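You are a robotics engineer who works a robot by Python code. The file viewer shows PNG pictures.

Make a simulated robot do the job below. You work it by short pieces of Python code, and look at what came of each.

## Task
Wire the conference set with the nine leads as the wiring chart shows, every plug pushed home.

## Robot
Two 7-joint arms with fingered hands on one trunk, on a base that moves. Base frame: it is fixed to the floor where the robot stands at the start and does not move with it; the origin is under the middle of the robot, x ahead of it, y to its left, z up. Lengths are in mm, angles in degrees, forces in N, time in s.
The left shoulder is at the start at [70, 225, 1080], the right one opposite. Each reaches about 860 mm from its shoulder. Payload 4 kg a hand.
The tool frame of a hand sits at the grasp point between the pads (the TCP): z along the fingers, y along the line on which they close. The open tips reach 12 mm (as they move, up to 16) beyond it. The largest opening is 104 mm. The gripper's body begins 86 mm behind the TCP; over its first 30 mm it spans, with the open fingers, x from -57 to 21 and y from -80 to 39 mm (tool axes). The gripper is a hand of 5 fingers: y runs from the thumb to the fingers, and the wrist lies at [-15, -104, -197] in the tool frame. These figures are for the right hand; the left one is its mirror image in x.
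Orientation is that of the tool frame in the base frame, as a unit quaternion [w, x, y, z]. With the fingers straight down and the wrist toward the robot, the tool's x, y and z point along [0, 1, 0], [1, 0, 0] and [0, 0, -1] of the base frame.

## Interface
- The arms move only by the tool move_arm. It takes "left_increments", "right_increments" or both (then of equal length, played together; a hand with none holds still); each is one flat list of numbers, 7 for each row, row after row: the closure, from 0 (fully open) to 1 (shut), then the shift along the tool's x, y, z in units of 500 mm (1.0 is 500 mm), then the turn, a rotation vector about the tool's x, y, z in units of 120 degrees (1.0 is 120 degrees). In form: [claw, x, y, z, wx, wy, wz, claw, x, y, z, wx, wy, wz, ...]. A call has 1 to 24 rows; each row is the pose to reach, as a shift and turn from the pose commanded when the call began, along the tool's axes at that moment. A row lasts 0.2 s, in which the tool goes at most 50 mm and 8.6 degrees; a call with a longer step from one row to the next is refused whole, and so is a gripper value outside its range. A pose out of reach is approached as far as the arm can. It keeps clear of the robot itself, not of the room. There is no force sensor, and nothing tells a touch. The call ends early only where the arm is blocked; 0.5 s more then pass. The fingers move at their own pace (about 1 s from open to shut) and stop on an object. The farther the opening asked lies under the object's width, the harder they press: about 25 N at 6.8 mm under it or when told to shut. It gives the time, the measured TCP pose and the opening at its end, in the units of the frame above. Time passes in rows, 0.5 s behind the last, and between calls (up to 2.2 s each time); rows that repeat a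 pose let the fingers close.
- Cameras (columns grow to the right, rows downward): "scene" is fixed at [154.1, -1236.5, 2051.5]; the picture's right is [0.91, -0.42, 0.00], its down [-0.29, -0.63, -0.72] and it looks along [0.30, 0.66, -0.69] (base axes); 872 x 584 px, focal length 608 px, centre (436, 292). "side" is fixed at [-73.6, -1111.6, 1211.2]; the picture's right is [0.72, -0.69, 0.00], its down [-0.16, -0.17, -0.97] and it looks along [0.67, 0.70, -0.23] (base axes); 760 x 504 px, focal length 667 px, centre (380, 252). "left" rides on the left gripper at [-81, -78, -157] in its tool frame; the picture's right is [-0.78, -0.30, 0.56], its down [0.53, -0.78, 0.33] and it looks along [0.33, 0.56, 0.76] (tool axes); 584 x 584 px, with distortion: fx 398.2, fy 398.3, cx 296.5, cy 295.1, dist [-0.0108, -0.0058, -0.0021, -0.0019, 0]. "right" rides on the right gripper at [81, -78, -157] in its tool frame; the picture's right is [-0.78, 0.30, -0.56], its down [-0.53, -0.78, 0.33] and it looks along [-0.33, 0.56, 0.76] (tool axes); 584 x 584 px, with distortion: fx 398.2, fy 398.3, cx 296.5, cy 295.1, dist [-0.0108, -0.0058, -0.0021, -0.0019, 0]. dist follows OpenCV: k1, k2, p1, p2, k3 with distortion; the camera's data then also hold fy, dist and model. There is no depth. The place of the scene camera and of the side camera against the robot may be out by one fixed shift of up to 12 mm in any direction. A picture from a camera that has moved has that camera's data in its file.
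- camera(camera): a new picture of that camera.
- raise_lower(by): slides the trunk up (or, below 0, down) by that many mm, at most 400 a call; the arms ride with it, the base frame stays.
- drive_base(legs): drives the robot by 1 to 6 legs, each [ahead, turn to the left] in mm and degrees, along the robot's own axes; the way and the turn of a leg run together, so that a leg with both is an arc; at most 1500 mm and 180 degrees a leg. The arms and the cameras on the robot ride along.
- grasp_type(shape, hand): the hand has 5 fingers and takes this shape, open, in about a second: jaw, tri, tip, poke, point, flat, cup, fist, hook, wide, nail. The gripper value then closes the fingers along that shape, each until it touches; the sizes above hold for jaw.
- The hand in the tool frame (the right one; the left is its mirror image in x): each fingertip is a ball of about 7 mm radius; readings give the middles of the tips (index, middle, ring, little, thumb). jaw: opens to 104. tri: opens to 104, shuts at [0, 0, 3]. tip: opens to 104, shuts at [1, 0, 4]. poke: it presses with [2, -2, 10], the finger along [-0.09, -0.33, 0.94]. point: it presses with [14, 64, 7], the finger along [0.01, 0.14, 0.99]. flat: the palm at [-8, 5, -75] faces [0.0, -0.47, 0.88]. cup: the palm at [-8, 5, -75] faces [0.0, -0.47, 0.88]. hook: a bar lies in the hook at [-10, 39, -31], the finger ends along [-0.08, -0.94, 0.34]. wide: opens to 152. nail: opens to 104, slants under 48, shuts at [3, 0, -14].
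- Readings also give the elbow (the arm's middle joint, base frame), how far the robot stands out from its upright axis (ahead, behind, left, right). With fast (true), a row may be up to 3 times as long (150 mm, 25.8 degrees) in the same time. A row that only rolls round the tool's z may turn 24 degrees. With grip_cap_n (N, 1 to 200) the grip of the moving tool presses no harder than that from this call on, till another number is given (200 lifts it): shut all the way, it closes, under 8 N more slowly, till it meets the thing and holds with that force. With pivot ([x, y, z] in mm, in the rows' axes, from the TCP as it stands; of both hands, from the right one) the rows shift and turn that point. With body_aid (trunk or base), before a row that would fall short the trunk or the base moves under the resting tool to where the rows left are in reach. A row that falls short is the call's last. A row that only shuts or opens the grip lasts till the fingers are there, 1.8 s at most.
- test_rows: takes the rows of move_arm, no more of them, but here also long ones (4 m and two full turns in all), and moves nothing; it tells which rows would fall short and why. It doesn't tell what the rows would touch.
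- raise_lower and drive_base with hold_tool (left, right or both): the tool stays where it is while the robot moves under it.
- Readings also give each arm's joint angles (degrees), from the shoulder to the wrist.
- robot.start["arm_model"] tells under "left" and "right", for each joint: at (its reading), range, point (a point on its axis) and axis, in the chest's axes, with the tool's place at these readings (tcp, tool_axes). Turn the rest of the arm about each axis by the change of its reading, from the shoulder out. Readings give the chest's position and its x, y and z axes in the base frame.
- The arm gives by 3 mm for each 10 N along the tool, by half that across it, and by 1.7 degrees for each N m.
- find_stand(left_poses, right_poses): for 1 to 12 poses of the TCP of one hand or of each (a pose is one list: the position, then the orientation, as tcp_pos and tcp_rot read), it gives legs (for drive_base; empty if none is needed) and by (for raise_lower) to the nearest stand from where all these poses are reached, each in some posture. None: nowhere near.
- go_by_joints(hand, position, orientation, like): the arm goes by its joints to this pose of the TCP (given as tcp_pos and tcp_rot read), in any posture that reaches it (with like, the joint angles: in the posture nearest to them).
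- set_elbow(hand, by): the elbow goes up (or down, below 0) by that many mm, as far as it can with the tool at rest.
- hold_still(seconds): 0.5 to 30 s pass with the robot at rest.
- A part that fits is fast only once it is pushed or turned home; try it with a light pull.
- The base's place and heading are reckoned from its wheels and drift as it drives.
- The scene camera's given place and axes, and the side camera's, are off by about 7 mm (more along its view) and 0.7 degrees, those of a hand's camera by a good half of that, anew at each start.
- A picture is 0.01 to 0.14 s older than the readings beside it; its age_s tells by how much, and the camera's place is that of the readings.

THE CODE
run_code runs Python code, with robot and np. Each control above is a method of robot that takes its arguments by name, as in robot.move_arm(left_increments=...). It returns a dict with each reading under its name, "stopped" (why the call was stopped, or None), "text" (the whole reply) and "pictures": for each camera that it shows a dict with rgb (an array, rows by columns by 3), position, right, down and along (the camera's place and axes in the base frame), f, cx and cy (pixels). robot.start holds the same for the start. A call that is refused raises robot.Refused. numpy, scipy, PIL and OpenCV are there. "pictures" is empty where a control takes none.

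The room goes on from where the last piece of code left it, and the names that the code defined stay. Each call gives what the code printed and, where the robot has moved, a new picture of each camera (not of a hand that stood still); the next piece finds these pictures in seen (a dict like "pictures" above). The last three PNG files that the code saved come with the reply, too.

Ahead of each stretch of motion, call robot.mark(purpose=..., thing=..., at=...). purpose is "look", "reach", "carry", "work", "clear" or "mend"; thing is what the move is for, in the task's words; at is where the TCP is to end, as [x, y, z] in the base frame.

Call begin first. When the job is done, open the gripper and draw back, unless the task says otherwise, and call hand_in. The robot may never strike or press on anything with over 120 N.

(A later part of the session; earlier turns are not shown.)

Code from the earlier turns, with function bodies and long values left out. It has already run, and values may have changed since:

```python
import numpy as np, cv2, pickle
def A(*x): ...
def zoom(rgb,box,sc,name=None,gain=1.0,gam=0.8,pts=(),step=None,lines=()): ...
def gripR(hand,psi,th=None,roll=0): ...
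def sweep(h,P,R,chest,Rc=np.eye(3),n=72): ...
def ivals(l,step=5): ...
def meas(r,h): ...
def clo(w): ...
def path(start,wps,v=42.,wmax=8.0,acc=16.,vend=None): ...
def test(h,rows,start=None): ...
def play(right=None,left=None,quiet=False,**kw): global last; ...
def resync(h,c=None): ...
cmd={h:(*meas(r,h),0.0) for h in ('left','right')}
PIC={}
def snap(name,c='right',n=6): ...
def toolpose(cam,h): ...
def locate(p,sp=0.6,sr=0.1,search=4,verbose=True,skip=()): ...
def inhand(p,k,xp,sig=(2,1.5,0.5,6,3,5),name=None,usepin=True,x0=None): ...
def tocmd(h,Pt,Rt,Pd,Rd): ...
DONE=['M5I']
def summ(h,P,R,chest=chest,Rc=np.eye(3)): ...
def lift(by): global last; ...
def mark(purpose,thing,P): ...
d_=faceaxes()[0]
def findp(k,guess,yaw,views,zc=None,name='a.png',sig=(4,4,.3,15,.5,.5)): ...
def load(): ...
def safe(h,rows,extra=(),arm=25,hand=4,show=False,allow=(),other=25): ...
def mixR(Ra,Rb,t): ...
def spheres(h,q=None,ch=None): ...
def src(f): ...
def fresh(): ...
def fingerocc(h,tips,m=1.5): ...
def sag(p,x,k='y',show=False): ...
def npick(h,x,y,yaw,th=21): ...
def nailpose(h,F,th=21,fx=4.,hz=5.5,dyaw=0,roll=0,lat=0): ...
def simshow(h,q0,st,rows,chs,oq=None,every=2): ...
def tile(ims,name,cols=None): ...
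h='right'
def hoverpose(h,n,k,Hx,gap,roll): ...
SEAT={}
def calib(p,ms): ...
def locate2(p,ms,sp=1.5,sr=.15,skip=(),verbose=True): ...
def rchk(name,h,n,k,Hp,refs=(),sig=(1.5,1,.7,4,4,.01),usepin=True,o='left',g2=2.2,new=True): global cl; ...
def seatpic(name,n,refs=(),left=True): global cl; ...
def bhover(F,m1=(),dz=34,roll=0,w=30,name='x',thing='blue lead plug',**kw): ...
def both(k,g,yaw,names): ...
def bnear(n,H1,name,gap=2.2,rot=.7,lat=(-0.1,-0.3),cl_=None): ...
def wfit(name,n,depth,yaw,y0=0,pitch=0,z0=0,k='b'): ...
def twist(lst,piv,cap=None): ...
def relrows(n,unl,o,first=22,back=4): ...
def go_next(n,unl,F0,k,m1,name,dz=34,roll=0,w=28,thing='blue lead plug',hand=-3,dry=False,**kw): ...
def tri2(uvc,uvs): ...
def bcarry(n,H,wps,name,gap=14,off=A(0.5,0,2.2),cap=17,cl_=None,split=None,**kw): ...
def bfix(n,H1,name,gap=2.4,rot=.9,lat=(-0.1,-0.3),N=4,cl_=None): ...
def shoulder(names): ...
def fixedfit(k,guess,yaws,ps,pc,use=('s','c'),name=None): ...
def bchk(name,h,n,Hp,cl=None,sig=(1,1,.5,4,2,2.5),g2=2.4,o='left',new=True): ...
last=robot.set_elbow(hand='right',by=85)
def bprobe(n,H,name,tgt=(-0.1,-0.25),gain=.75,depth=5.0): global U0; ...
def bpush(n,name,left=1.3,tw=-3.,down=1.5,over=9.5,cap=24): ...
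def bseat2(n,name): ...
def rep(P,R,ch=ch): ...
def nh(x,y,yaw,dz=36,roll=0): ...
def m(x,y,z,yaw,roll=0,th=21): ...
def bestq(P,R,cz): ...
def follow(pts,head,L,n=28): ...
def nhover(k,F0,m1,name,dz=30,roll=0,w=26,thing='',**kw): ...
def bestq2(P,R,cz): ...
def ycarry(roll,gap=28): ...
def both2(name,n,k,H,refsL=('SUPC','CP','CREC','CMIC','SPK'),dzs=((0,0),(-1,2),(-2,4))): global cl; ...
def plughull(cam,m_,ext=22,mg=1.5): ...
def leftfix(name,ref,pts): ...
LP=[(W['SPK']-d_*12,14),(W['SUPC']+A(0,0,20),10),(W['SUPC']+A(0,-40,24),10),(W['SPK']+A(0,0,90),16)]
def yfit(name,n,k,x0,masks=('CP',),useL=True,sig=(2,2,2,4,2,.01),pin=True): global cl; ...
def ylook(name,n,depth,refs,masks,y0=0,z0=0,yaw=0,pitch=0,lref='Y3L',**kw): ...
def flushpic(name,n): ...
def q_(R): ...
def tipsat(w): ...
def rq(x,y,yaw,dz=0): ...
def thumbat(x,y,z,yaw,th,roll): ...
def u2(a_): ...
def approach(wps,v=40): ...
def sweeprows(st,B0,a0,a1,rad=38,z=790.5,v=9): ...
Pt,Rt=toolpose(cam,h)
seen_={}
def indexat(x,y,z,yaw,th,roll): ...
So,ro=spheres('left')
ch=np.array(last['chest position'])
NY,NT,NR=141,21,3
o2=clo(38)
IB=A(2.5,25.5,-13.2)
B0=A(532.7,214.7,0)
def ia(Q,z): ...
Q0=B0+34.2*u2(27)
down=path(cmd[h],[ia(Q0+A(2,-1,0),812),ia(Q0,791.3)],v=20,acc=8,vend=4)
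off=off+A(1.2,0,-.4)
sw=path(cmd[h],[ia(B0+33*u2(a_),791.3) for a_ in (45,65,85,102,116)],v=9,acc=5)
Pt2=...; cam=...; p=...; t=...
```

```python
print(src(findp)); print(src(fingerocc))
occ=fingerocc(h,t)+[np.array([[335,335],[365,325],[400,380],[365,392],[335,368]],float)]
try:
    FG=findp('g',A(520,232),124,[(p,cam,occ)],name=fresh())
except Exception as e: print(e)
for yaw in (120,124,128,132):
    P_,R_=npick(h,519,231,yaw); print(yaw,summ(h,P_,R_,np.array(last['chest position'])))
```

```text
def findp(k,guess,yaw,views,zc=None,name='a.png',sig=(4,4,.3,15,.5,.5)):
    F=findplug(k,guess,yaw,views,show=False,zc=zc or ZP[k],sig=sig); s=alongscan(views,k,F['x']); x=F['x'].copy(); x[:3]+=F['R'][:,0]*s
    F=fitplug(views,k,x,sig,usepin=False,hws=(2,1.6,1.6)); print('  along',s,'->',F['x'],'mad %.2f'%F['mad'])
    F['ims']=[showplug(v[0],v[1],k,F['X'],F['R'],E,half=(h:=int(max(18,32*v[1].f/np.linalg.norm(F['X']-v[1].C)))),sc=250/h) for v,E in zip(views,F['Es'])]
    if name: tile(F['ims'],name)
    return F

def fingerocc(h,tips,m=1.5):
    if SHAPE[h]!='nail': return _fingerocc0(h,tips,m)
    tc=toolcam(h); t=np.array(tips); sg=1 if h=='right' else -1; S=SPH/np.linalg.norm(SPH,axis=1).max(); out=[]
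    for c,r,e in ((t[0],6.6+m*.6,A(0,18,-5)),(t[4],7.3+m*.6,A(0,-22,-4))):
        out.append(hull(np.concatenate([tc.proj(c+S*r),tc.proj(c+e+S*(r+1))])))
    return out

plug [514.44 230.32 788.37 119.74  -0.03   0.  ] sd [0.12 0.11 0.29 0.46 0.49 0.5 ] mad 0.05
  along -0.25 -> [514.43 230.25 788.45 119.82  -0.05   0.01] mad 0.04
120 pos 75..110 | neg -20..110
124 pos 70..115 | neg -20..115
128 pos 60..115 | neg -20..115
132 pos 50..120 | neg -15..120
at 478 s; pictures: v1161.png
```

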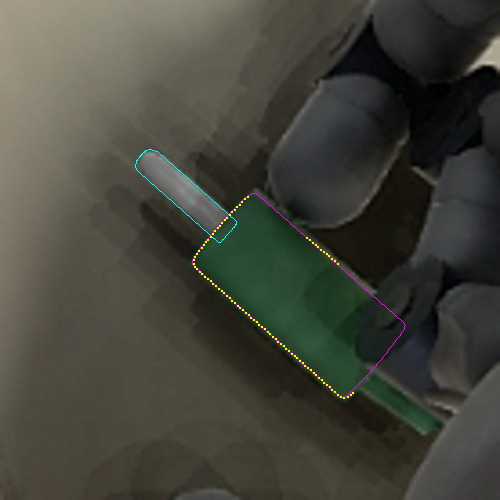

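```python
off=Pt2-cmd[h][0]; IB=A(2.2,26.2,-12.5); print(off)
B1=FG['X']-21.6*u2(119.8); B1[2]=0; print(B1)
sw=path(cmd[h],[ia(B1+r0*u2(a_),791.3) for a_,r0 in ((108,32),(121,30.5))],v=7,acc=4)
ch=np.array(last['chest position'])
Pg,Rg=npick(h,506,224,142); dn=path(sw[-1],[(Pg,Rg,clo(21))],v=10)
Phv,Rhv=hoverpose(h,'RECI','g',A(1.2,1.3,14.2,0,0,0),28,20)
for wps in ([m(545,190,830,135,5),m(640,90,880,80,10),m(740,-15,915,25,18)],[m(545,190,830,135,8),m(630,60,885,85,18),m(735,-30,915,25,20)]):
    cr=path(dn[-1],[(Pg+A(3,-2,14),Rg,1.)]+[(a_,b_,1.) for a_,b_ in wps]+[(Phv,Rhv,1.)],v=38)
    simshow(h,last['right_joint angles'],cmd[h],sw+dn+cr,ch,None,every=3); print(test(h,(sw+dn+cr)[::2][:24])[:400])
```

```text
[ 1.58 -0.42  0.92]
[525.16 211.5    0.  ]
   0 [499. 225. 780.] [  62.   -2. -101.  110. -145.   60. -102.] 0.0 [ 617. -192.  970.]
   3 [489. 219. 779.] [  61.   -2. -102.  112. -147.   61. -101.] 0.0 [ 615. -195.  966.]
   6 [508. 224. 773.] [  61.   -0. -102.  109. -148.   57. -103.] 0.0 [ 616. -202.  966.]
   9 [539. 196. 825.] [  68.    3.  -96.  114. -137.   63. -102.] 0.0 [ 635. -224. 1004.]
   12 [587. 147. 857.] [  70.    9.  -90.  121. -139.   78.  -84.] 0.0 [ 636. -258. 1013.]
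   15 [622. 109. 872.] [  69.   11.  -86.  124. -140.   93.  -66.] 0.0 [ 635. -269. 1012.]
   18 [663.  61. 891.] [  69.   14.  -80.  124. -138.  105.  -51.] 0.0 [ 632. -286. 1012.]
   21 [701.  11. 908.] [  72.   18.  -77.  121. -131.  112.  -35.] 0.0 [ 633. -308. 1031.]
   24 [751. -17. 915.] [  75.   18.  -76.  111. -126.  115.  -19.] 0.0 [ 637. -310. 1047.]
   27 [812. -24. 905.] [  76.   13.  -76.   94. -125.  115.   -9.] 0.0 [ 645. -281. 1053.]
   28 [818. -24. 904.] [  76.   12.  -76.   92. -126.  115.   -8.] 0.0 [ 646. -277. 1053.]
29 rows err 0.0 margin 0 end 0 step 8 {'table': -2, 'stack': 51, 'other': 51}
every row is in reach
   0 [499. 225. 780.] [  62.   -2. -101.  110. -145.   60. -102.] 0.0 [ 617. -192.  970.]
   3 [489. 219. 779.] [  61.   -2. -102.  112. -147.   61. -101.] 0.0 [ 615. -195.  966.]
   6 [508. 224. 773.] [  61.   -0. -102.  109. -148.   57. -103.] 0.0 [ 616. -202.  966.]
   9 [539. 196. 825.] [  69.    2.  -95.  112. -133.   64. -103.] 0.0 [ 637. -218. 1009.]
   12 [585. 130. 861.] [  71.   13.  -88.  121. -130.   76.  -86.] 0.0 [ 637. -277. 1023.]
   15 [619.  73. 880.] [  72.   19.  -83.  126. -128.   88.  -68.] 0.0 [ 631. -315. 1030.]
   18 [659.  24. 897.] [  73.   24.  -79.  127. -126.   98.  -52.] 0.0 [ 625. -339. 1038.]
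   21 [696. -15. 910.] [  73.   25.  -76.  124. -125.  108.  -35.] 0.0 [ 623. -346. 1041.]
   24 [746. -30. 915.] [  73.   21.  -74.  114. -126.  115.  -20.] 0.0 [ 630. -326. 1039.]
   27 [812. -25. 905.] [  76.   14.  -76.   95. -125.  115.   -9.] 0.0 [ 645. -283. 1053.]
   28 [818. -24. 904.] [  76.   13.  -76.   92. -126.  114.   -8.] 0.0 [ 646. -277. 1053.]
29 rows err 0.0 margin 0 end 1 step 10 {'table': -2, 'stack': 51, 'other': 47}
every row is in reach
at 478 s; pictures: scene, side
```

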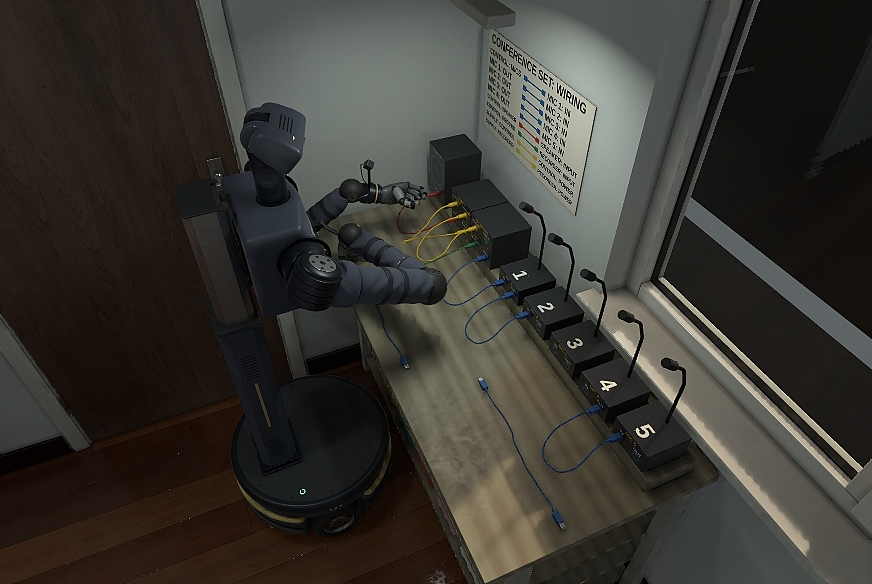

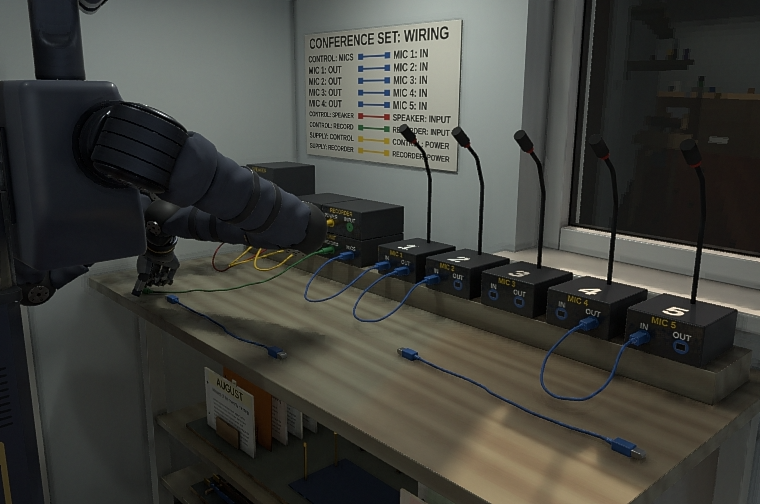

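```python
if safe(h,sw,allow=('table',),other=20):
    mark('work','green lead plug',sw[-1][0]); play(right=sw)
    p=snap('G4',h,5); cam=locate2(p,[]); Pt2,Rt2=toolpose(cam,h); t=np.array(last['right_fingertips']); print(t[0],t[4],Pt2+Rt2@t[0],Pt2+Rt2@t[4],load())
    occ=fingerocc(h,t)+[np.array([[335,335],[365,325],[400,380],[365,392],[335,368]],float)]
    FG=findp('g',A(506,225),140,[(p,cam,occ)],name=fresh())
```

```text
4 rows; err 0.0 margin 17 end 17 step 1 q [  61.   -2. -102.  112. -147.   61. -101.] elbow [ 615. -195.  966.] {('table', 'hand'): 3} other None | every row is in reach 
r t479.1 [489.7 218.5 780. ] err [ 0.59 -0.25  0.69] [ 0.06 -0.08  0.2 ] w 36.8 q [  58.   -1.  -99.  112. -147.   63. -105.] el [ 608. -199.  950.] cz 1126.6
[  2.2  26.2 -12.5] [  1.1 -26.8 -15.1] [507.5  237.96 790.49] [476.03 195.49 795.27] [-2.3  -1.1   0.54]
plug [502.93 214.29 788.3  141.14  -0.02   0.  ] sd [0.21 0.19 0.3  1.68 0.5  0.5 ] mad 0.08
  along -0.25 -> [503.05 214.13 788.3  141.73  -0.03   0.  ] mad 0.04
at 480 s; pictures: scene, right, side, v1162.png
```

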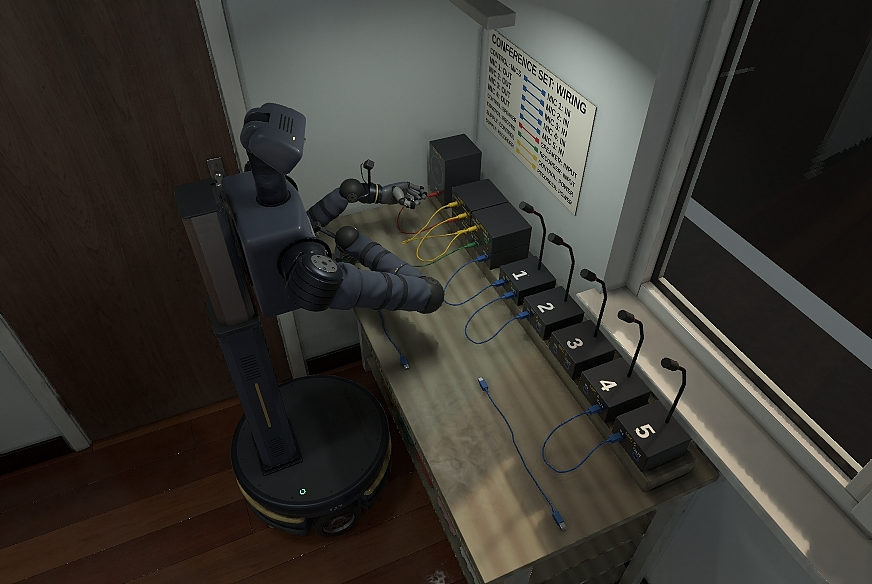

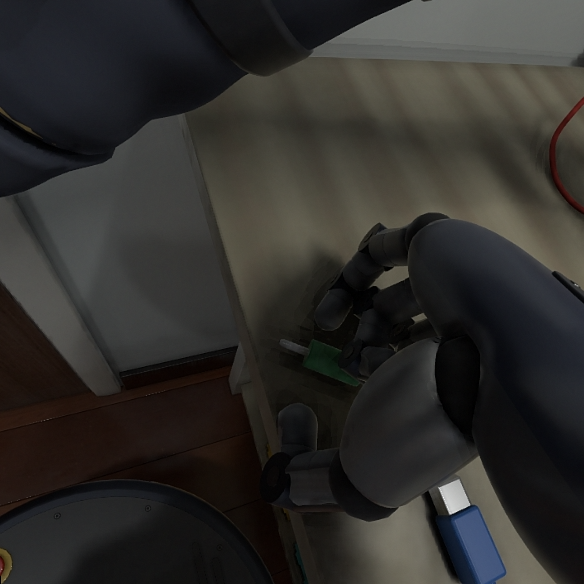

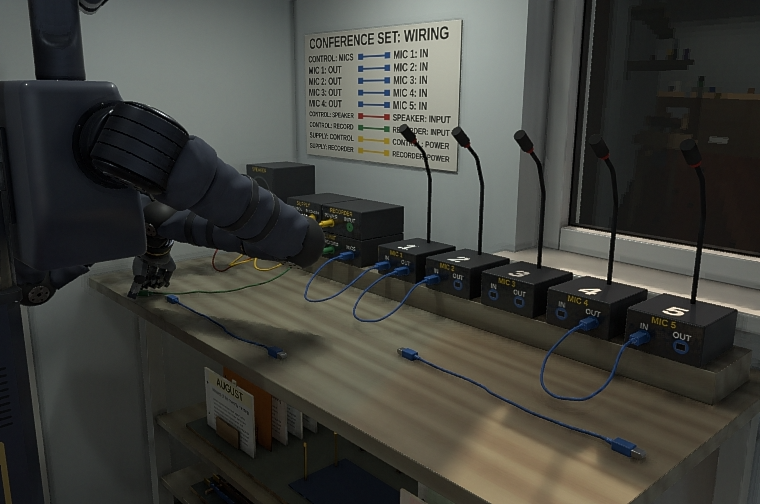

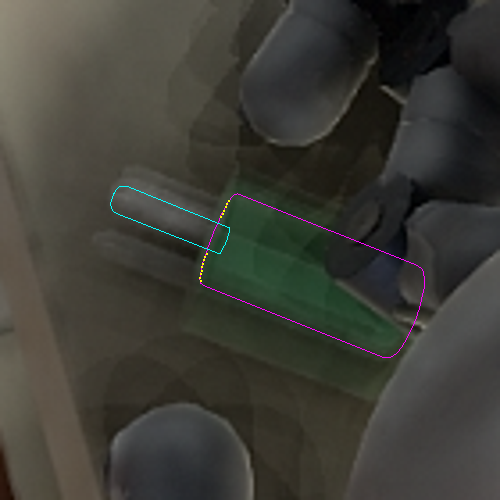

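```python
p=snap('G5',h,5); cam=locate2(p,[]); Pt2,Rt2=toolpose(cam,h); t=np.array(last['right_fingertips'])
tile([zoom(p['rgb'],(220,280,400,460),5,None,3.,step=20)],fresh())
FG=findp('g',A(503,214),140,[(p,cam,occ)],name=fresh())
```

```text
plug [503.86 215.78 788.38 141.42   0.01   0.  ] sd [0.14 0.11 0.3  0.43 0.5  0.5 ] mad 0.12
  along -0.5 -> [504.03 215.61 788.45 141.38   0.02   0.  ] mad 0.08
at 480 s; pictures: v1163.png, v1164.png
```

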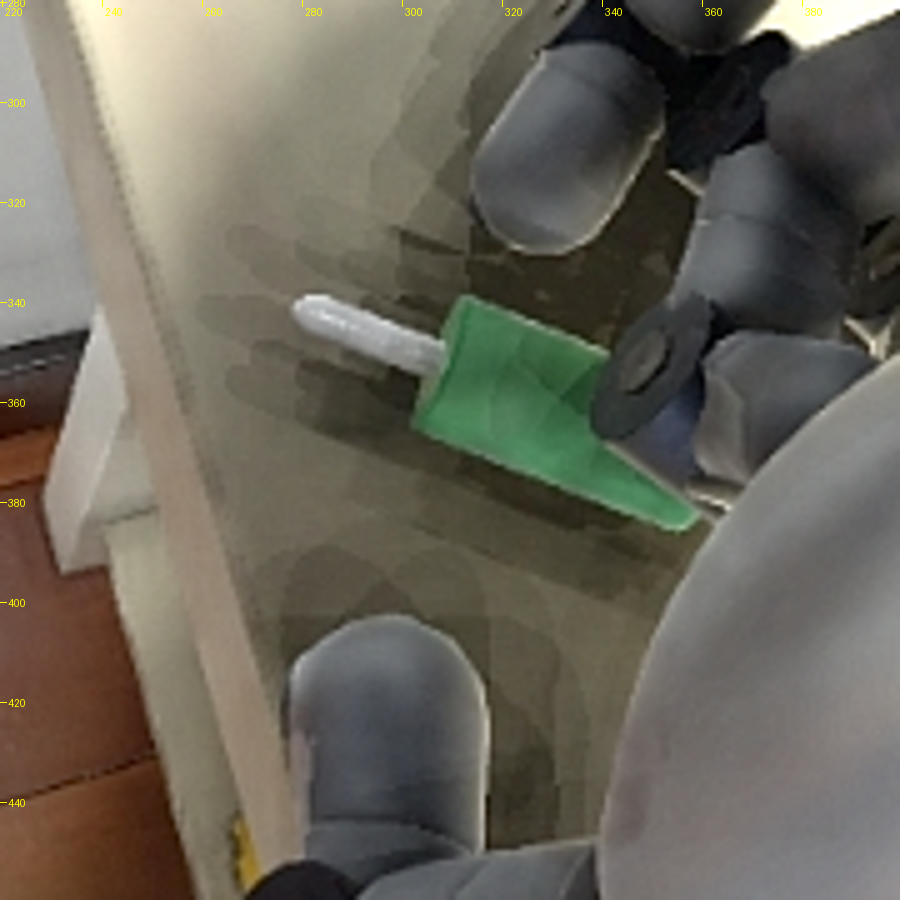

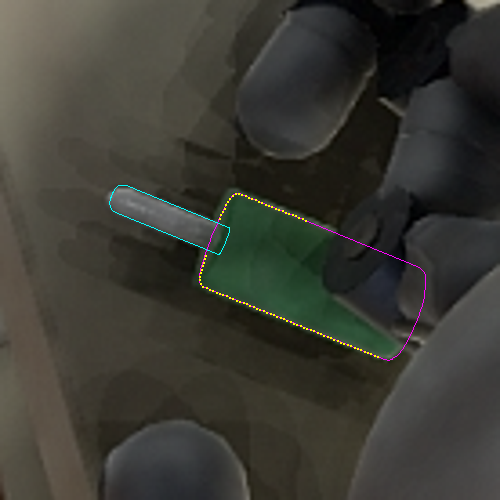

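```python
Pg,Rg=nailpose(h,FG,21,3.8,4.6,0,0,0); Pc,Rc,_=tocmd(h,Pt2,Rt2,Pg,Rg); u=cmd[h][0]-Pc; print(u)
rows=path(cmd[h],[(Pc+A(u[0]*.25,u[1]*.25,u[2]*.6),mixR(cmd[h][1],Rc,.7),clo(28)),(Pc,Rc,clo(22))],v=9,acc=5,vend=3)
if safe(h,rows,allow=('table',)):
    mark('reach','green lead plug',Pc)
    r=play(right=rows+[(Pc,Rc,clo(21)),(Pc,Rc,1.0)],grip_cap_n=5); t=np.array(r[h+'_fingertips'])
    p=snap('G6',h,5); c=locate(p,1.2,.12,skip=list(DONE),verbose=False); Pt2,Rt2=toolpose(c,h)
    print('true-target',Pt2-Pg,'balls %.1f %.1f'%((Pt2+Rt2@t[0])[2]-782.3,(Pt2+Rt2@t[4])[2]-782.3),'sep %.1f'%np.linalg.norm(t[0]-t[4]),t[0],t[4],'load',load())
    Rw=Rt2@gripR(h,0).T; X=FG['X'].copy(); X[2]=788.4; xin=np.r_[Rw.T@(X-Pt2),0,0,0]; print('on the table',xin)
    HG=inhand(p,'g',xin,sig=(1.5,1.5,.4,4,1.5,.01)); mm=gripR(h,0)@((t[0]+t[4])/2); print('plug-pinch',HG['x'][:3]-mm,'sag',sag(p,HG['x'],'g')[:2]); HG.update(Pt=Pt2,Rt=Rt2,cam=c)
    tile([HG['im'],zoom(p['rgb'],(230,300,380,440),5,None,200/np.percentile(p['rgb'][330:430,200:400],98),step=10)],fresh())
```

```text
[-16.72   2.83   6.8 ]
5 rows; err 0.0 margin 14 end 14 step 1 q [  58.    1. -100.  111. -150.   59. -105.] elbow [ 605. -213.  947.] {('table', 'hand'): -3} other None | every row is in reach 
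r t482.1 [506.  214.5 774. ] err [ 0.17 -1.42  1.48] [-0.24 -0.04  0.25] w 18.1 q [  58.    2. -100.  111. -149.   59. -106.] el [ 606. -214.  950.] cz 1126.6
true-target [0.23 0.28 0.43] balls 4.7 5.7 sep 31.2 [  2.9  14.1 -13.9] [  1.4 -17.  -15.5] load [-2.87 -0.53 -0.03]
on the table [ 1.19  1.4  15.39  0.    0.    0.  ]
in hand [ 1.67  1.29 15.72  0.36  0.29  0.  ] sd [0.09 0.17 0.35 0.61 1.21 0.01] mad 0.18 180 tip [28.47  1.46 15.86]
plug-pinch [ 4.93 -0.16  1.23] sag (-0.1, 2.5)
at 482 s; pictures: scene, right, side, v1165.png
```

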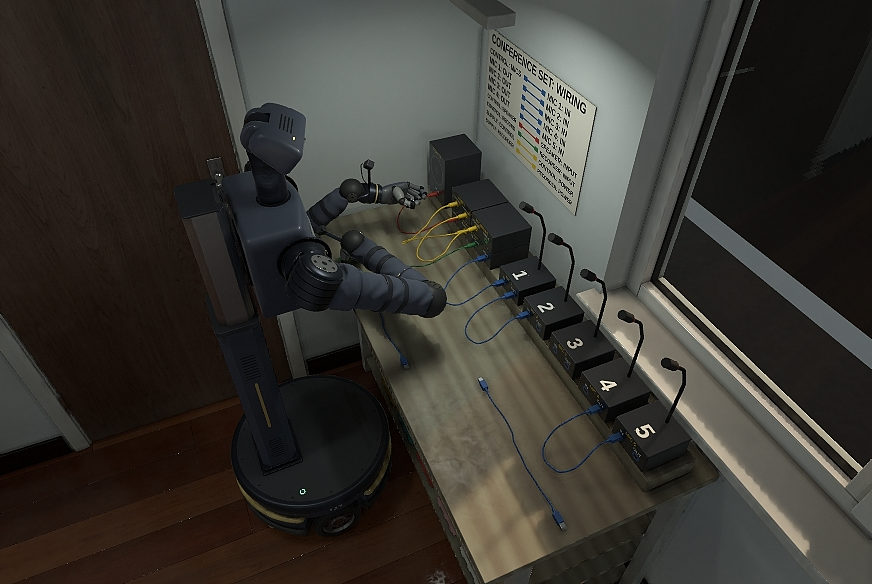

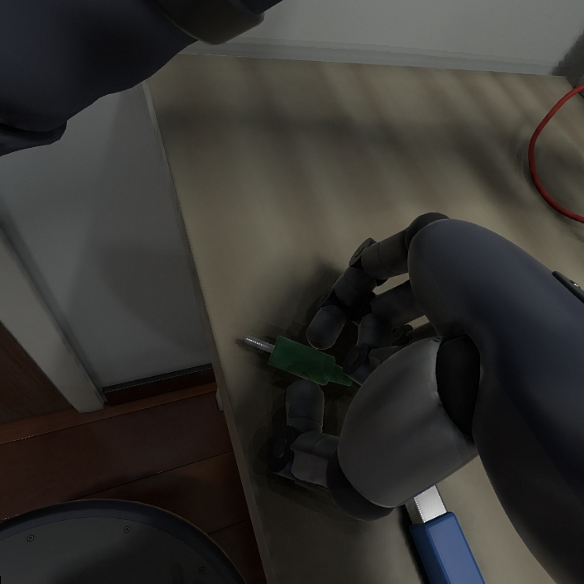

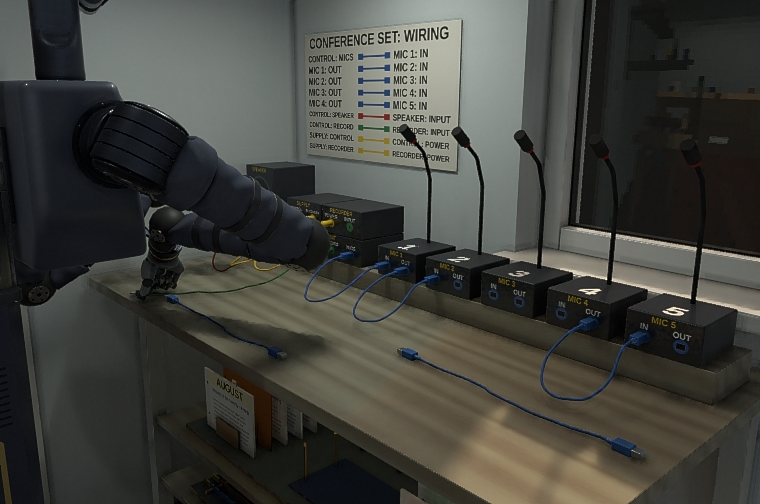

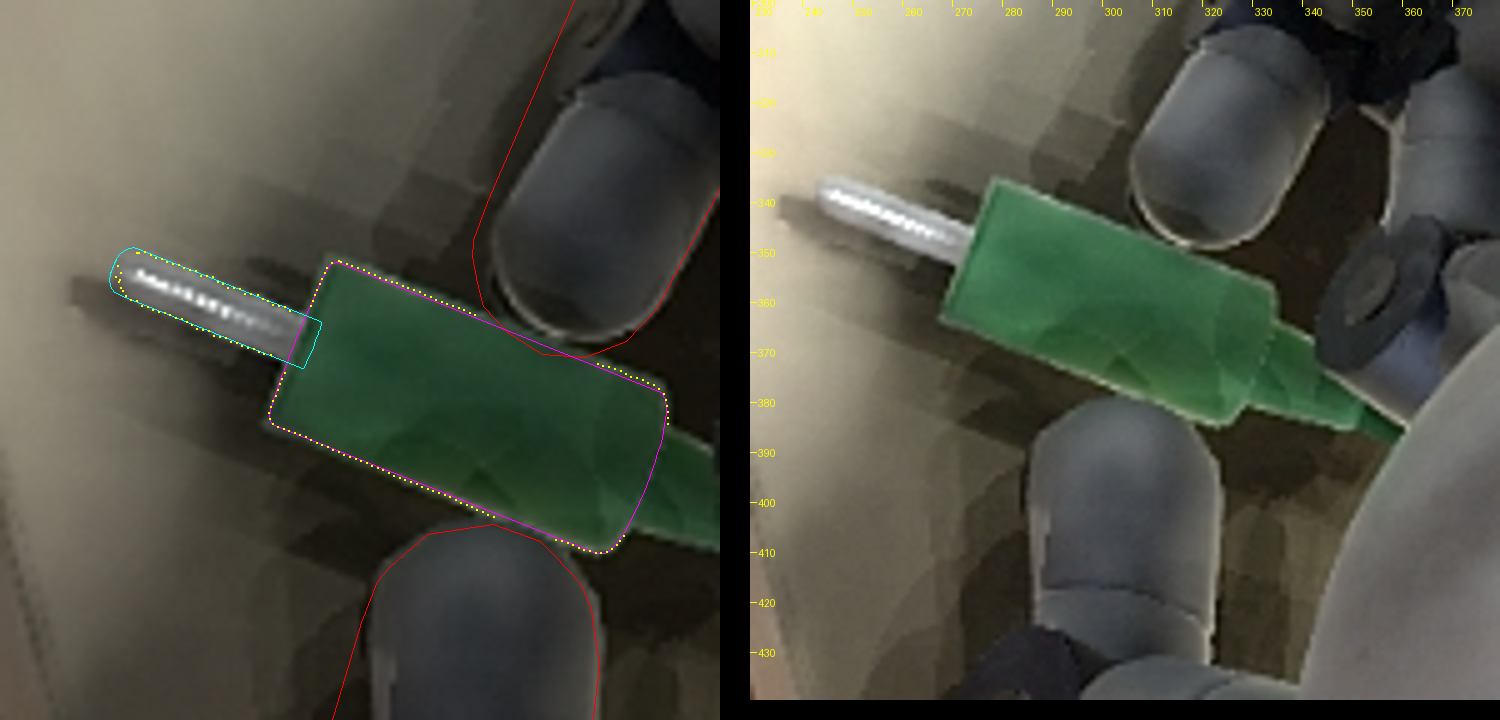

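```python
p=snap('G7',h,4); t=np.array(p['r'][h+'_fingertips']); print(t[0],t[4],p['r'].get('right_opening'),[k_ for k_ in p['r'] if 'open' in k_ or 'width' in k_], p['r'].get('time'))
tile([zoom(p['rgb'],(230,300,380,440),5,None,200/np.percentile(p['rgb'][330:430,200:400],98),step=10)],fresh())
```

```text
[  2.9  14.1 -13.9] [  1.4 -17.  -15.5] None ['left_gripper_width', 'right_gripper_width'] None
at 482 s; pictures: v1166.png
```

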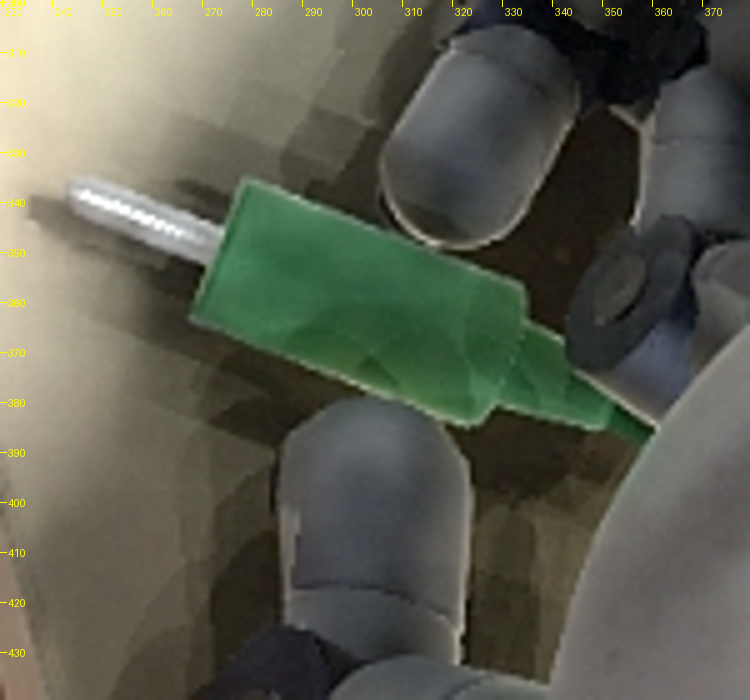

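```python
def pinchchk(name,k,F):
    p=snap(name,h,5); t=np.array(last[h+'_fingertips']); c=locate(p,1.2,.12,skip=list(DONE),verbose=False); Pt2,Rt2=toolpose(c,h)
    print('balls %.1f %.1f'%((Pt2+Rt2@t[0])[2]-782.3,(Pt2+Rt2@t[4])[2]-782.3),'sep %.1f'%np.linalg.norm(t[0]-t[4]),t[0],t[4],'load',load())
    Rw=Rt2@gripR(h,0).T; X=F['X'].copy(); X[2]=788.4; xin=np.r_[Rw.T@(X-Pt2),0,0,0]; print('on the table',xin)
    H=inhand(p,k,xin,sig=(1.5,1.5,.4,4,1.5,.01)); mm=gripR(h,0)@((t[0]+t[4])/2); print('plug-pinch',H['x'][:3]-mm,'sag',sag(p,H['x'],k)[:2]); H.update(Pt=Pt2,Rt=Rt2,cam=c)
    tile([H['im'],zoom(p['rgb'],(230,300,380,440),5,None,200/np.percentile(p['rgb'][330:430,200:400],98),step=10)],fresh()); return H
Pc2=Pc+A(0,0,.8)
play(right=[(Pc2,Rc,1.),(Pc2,Rc,1.)],grip_cap_n=7)
HG=pinchchk('G8','g',FG)
```

```text
r t483.0 [506.4 214.2 774.9] err [ 0.57 -1.72  1.58] [-0.24 -0.04  0.25] w 9.2 q [  58.    2. -100.  111. -149.   59. -106.] el [ 612. -212.  950.] cz 1126.7
balls 5.3 7.0 sep 23.1 [  2.7  10.1 -13. ] [  2.3 -12.9 -14.9] load [-2.87 -0.53 -0.03]
on the table [ 2.62  1.12 13.89  0.    0.    0.  ]
in hand [ 1.76  1.21 14.11  0.98  0.11  0.  ] sd [0.1  0.2  0.36 0.67 1.25 0.01] mad 0.20 142 tip [28.55  1.67 14.16]
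plug-pinch [ 4.42 -0.19  0.19] sag (-5.4, 2.6)
at 483 s; pictures: scene, right, side, v1167.png
```

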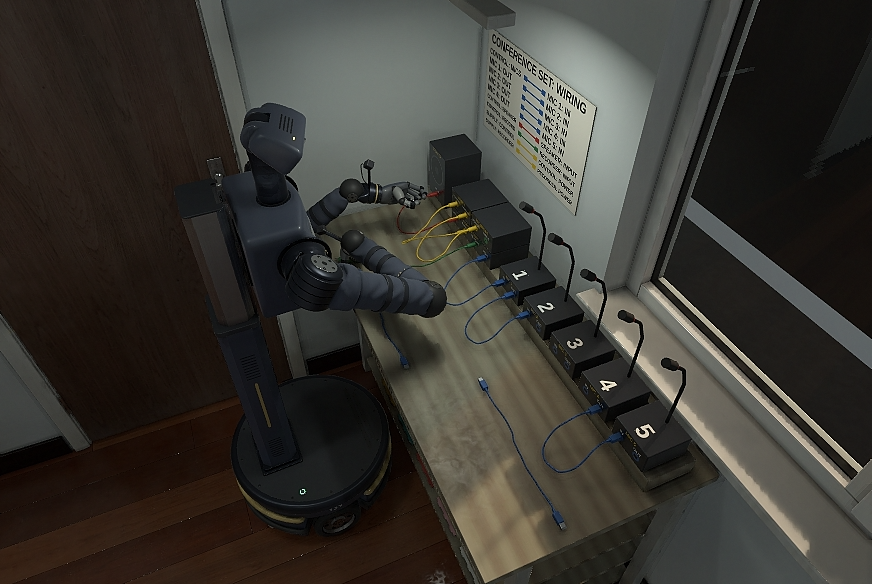

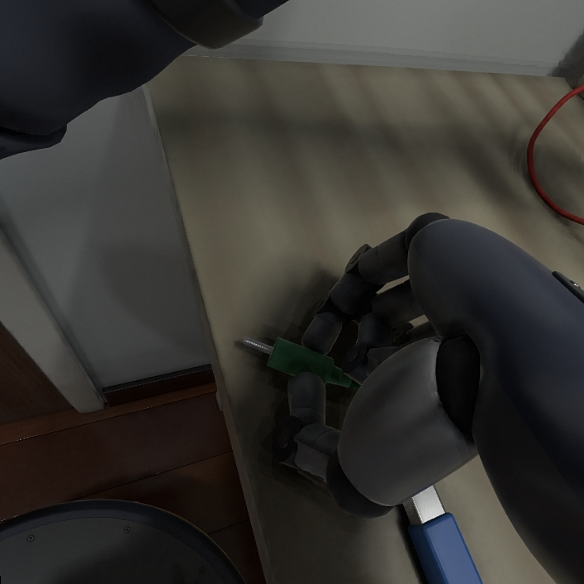

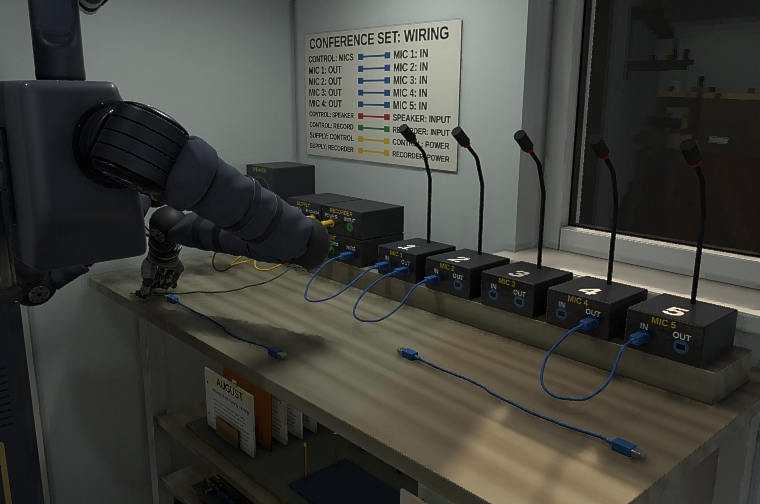

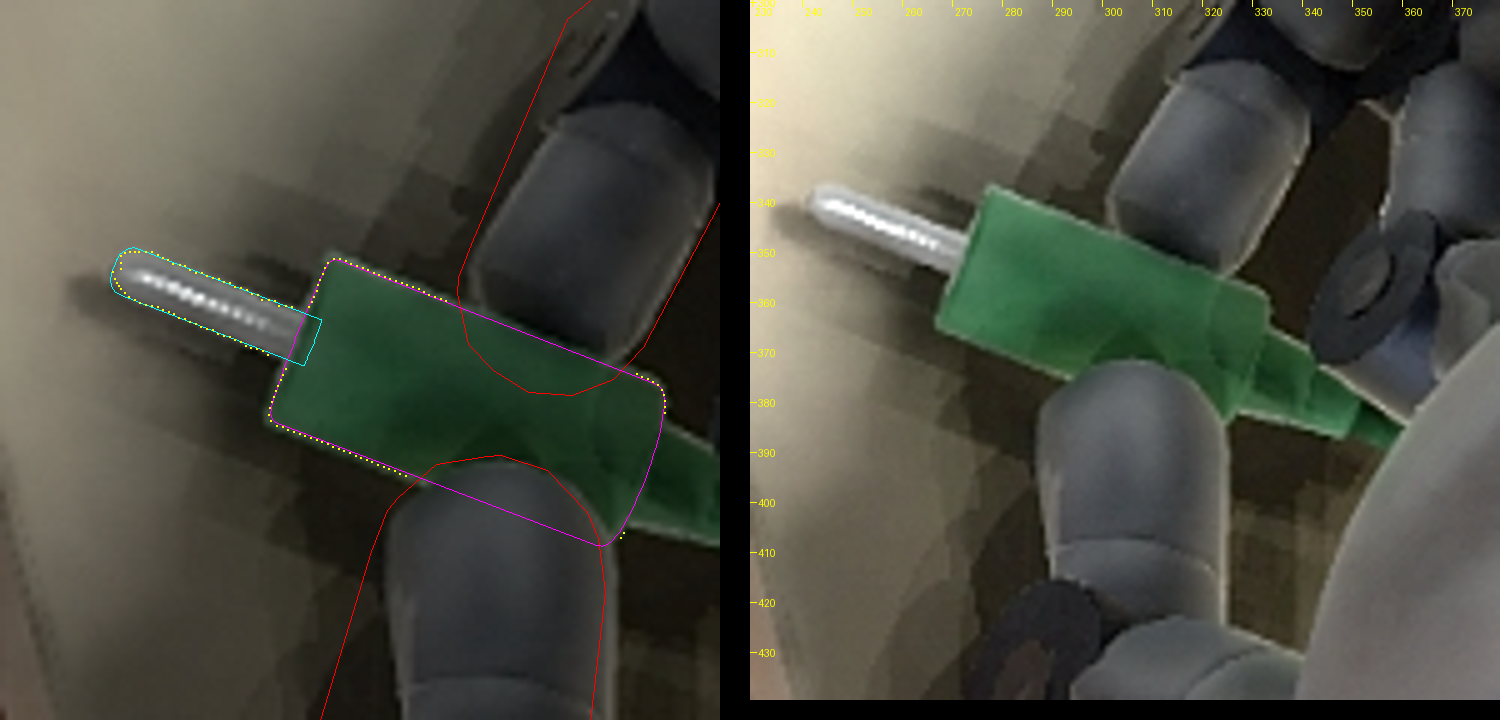

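```python
n='RECI'
P,R,c=cmd[h]
w0=[(P+A(1.5,-1.2,5),R,1.),(P+A(5,-4,13),R,1.)]
Pm,Rm=m(632,55,880,88,15)
part1=w0+path(w0[-1],[(*m(545,180,825,134,4),1.),(Pm,Rm,1.)],v=34,acc=10)
Phv,Rhv=hoverpose(h,n,'g',HG['x'],28,20); Phv=Phv-A(.5,0,1.5)
if safe(h,part1,allow=('table',)):
    mark('carry','green lead plug to RECORDER INPUT',Phv); play(right=part1,grip_cap_n=10)
    print(last['right_fingertips'][0],last['right_fingertips'][4])
    for s in sweep(h,Pm,Rm,np.array(last['chest position'])):
        if s[1][5]>0 and s[1][1]<90 and s[3]>0 and s[0]%10==0: print(s[0],np.round(s[1]),np.round(s[2]),round(s[3]))
```

```text
13 rows; err 0.0 margin 15 end 16 step 6 q [  67.   21.  -79.  128. -133.   93.  -71.] elbow [ 619. -326. 1006.] {('table', 'hand'): 3} other None | every row is in reach 
r t486.0 [632.4  55.2 881. ] err [0.4 0.2 1. ] [-0.3  -0.01  0.1 ] w 8.7 q [  67.   21.  -79.  127. -132.   93.  -71.] el [ 619. -326. 1008.] cz 1127.4
[2.9, 10.0, -14.3] [4.2, -11.7, -16.1]
30.0 [  34.    6.  -51.  128. -156.  114. -101.] [ 525. -245.  863.] 1
40.0 [  42.   11.  -57.  128. -149.  110.  -92.] [ 553. -273.  890.] 5
50.0 [  49.   16.  -63.  128. -143.  105.  -84.] [ 578. -297.  924.] 10
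60.0 [  58.   19.  -71.  128. -137.   99.  -77.] [ 600. -315.  963.] 16
70.0 [  67.   21.  -79.  128. -133.   93.  -71.] [ 618. -326. 1007.] 16
80.0 [  76.   22.  -87.  128. -129.   86.  -65.] [ 632. -332. 1053.] 16
90.0 [  85.   22.  -96.  128. -126.   78.  -59.] [ 640. -331. 1101.] 16
100.0 [  95.   21. -104.  128. -123.   71.  -54.] [ 643. -323. 1148.] 16
110.0 [ 103.   18. -112.  128. -122.   63.  -48.] [ 641. -309. 1194.] 16
120.0 [ 112.   14. -119.  128. -120.   55.  -43.] [ 633. -289. 1238.] 16
130.0 [ 119.   10. -126.  128. -120.   47.  -37.] [ 620. -263. 1277.] 16
140.0 [ 126.    4. -131.  128. -122.   39.  -30.] [ 603. -233. 1311.] 16
150.0 [ 132.   -2. -136.  128. -125.   31.  -21.] [ 581. -200. 1338.] 11
160.0 [ 138.   -8. -141.  128. -132.   24.   -9.] [ 556. -164. 1358.] 6
170.0 [ 143.  -15. -145.  128. -146.   18.   11.] [ 529. -126. 1371.] 2
at 486 s; pictures: scene, right, side
```

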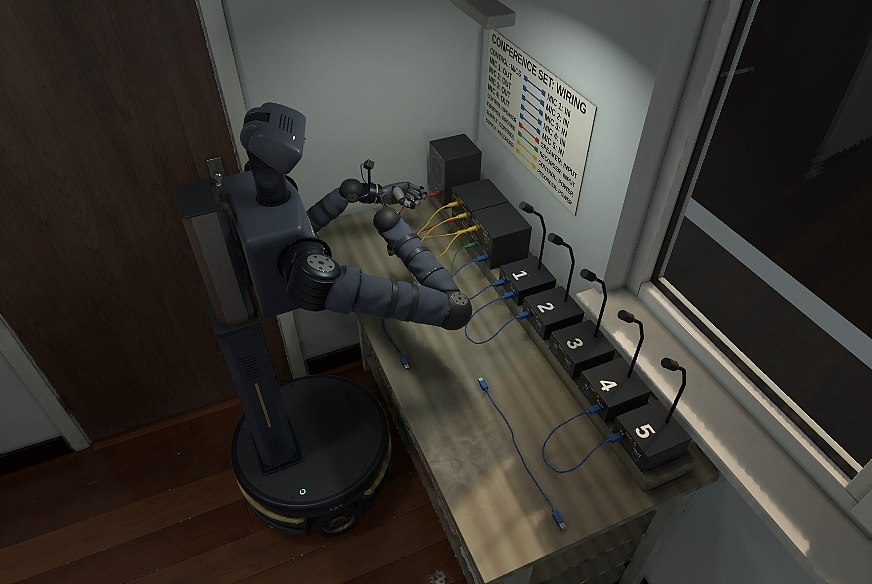

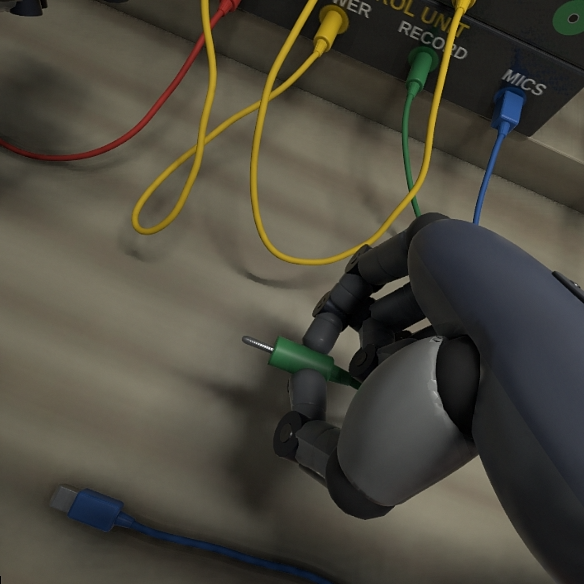

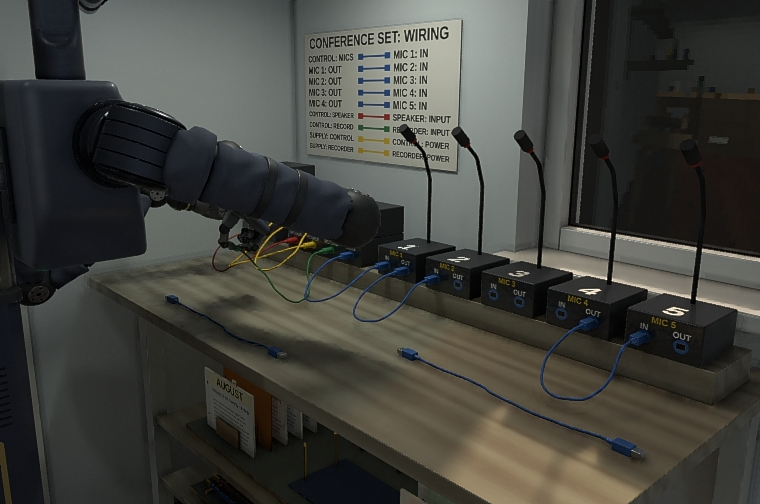

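```python
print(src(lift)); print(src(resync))
r=robot.set_elbow(hand='right',by=150); print(r['text'][:300]); last=r
print(last['right_joint angles'],meas(last,h)[0]-cmd[h][0])
part2=path(cmd[h],[(*m(735,-28,915,28,20),1.),(Phv,Rhv,1.)],v=38,acc=11,vend=4)
ok=safe(h,part2,extra=[(Phv+d_*42,Rhv,1.)],hand=-3)
```

```text
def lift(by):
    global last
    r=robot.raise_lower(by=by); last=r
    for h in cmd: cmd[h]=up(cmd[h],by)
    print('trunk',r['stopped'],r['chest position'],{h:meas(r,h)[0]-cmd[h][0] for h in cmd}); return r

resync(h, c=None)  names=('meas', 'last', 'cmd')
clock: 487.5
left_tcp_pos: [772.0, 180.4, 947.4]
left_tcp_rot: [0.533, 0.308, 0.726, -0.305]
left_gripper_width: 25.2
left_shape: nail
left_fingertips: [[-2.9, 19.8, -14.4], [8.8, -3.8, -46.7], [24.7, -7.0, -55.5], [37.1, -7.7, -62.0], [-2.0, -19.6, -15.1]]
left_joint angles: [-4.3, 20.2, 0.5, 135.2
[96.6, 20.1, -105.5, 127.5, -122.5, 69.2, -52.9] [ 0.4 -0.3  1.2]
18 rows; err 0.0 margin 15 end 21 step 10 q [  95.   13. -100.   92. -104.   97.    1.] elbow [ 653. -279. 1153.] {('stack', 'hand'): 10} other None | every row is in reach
at 488 s; pictures: scene, side
```

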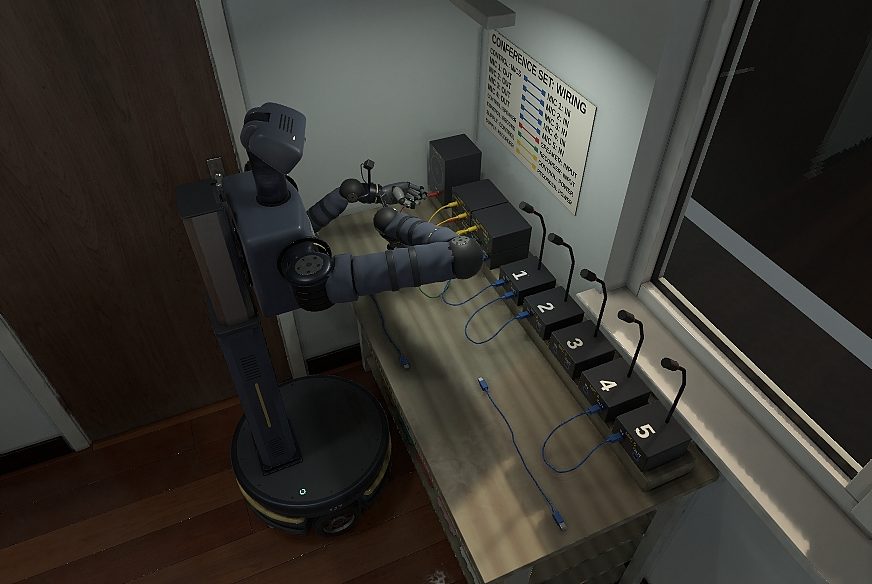

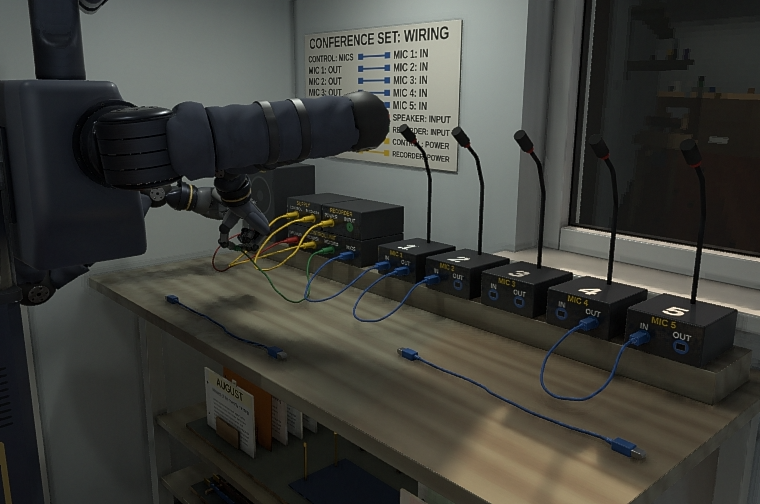

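```python
play(right=part2,grip_cap_n=10)
print(last['right_fingertips'][0],last['right_fingertips'][4])
refsI=['CREC','CP','M1I','M1O','CMIC']
HG3=rchk('G9',h,n,'g',HG['x'],refs=[x for x in refsI if x in SEAT])
leftfix('G9L','Z3L',LP)
tile([zoom(PIC['G9L']['rgb'],(330,340,584,584),3.5,None,2.)],fresh())
```

```text
r t491.5 [818.4 -23.2 903.9] err [1.13 0.57 1.49] [-0.15 -0.01  0.38] w 8.7 q [  94.   13.  -99.   92. -105.   97.    0.] el [ 653. -278. 1149.] cz 1130.1
[2.9, 10.0, -14.3] [4.2, -11.7, -16.1]
  fix [ 0.54 -0.61 -1.53  0.24  0.01 -0.09] {'RECI': [-0.0, 0.1], '*CREC': [0.1, 0.1], '*M1I': [0.1, 0.0], '*CMIC': [-0.1, -0.5]}
in hand [ 1.95  0.77 14.38  0.08 -2.16  0.  ] sd [0.12 0.27 0.55 0.91 1.76 0.01] mad 0.13 135 tip [28.73  0.81 13.37]
  true-cmd [0.18 0.82 0.16] load [-2.87  0.05 -0.03] sep 21.8 plug-pinch [ 4.08 -0.08 -1.09] 
  TIP RECI [-28.08   0.45  -2.51] ang [ 0.35 -2.69 20.1 ]
  left: shifts [[0.07, 0.01], [0.08, 0.01], [0.1, 0.0], [1.87, 4.02]] res [[-0.15, -0.13], [-0.1, -0.08], [0.29, 0.03], [0.06, 3.48]]
at 492 s; pictures: scene, right, side, v1168.png, v1169.png
```

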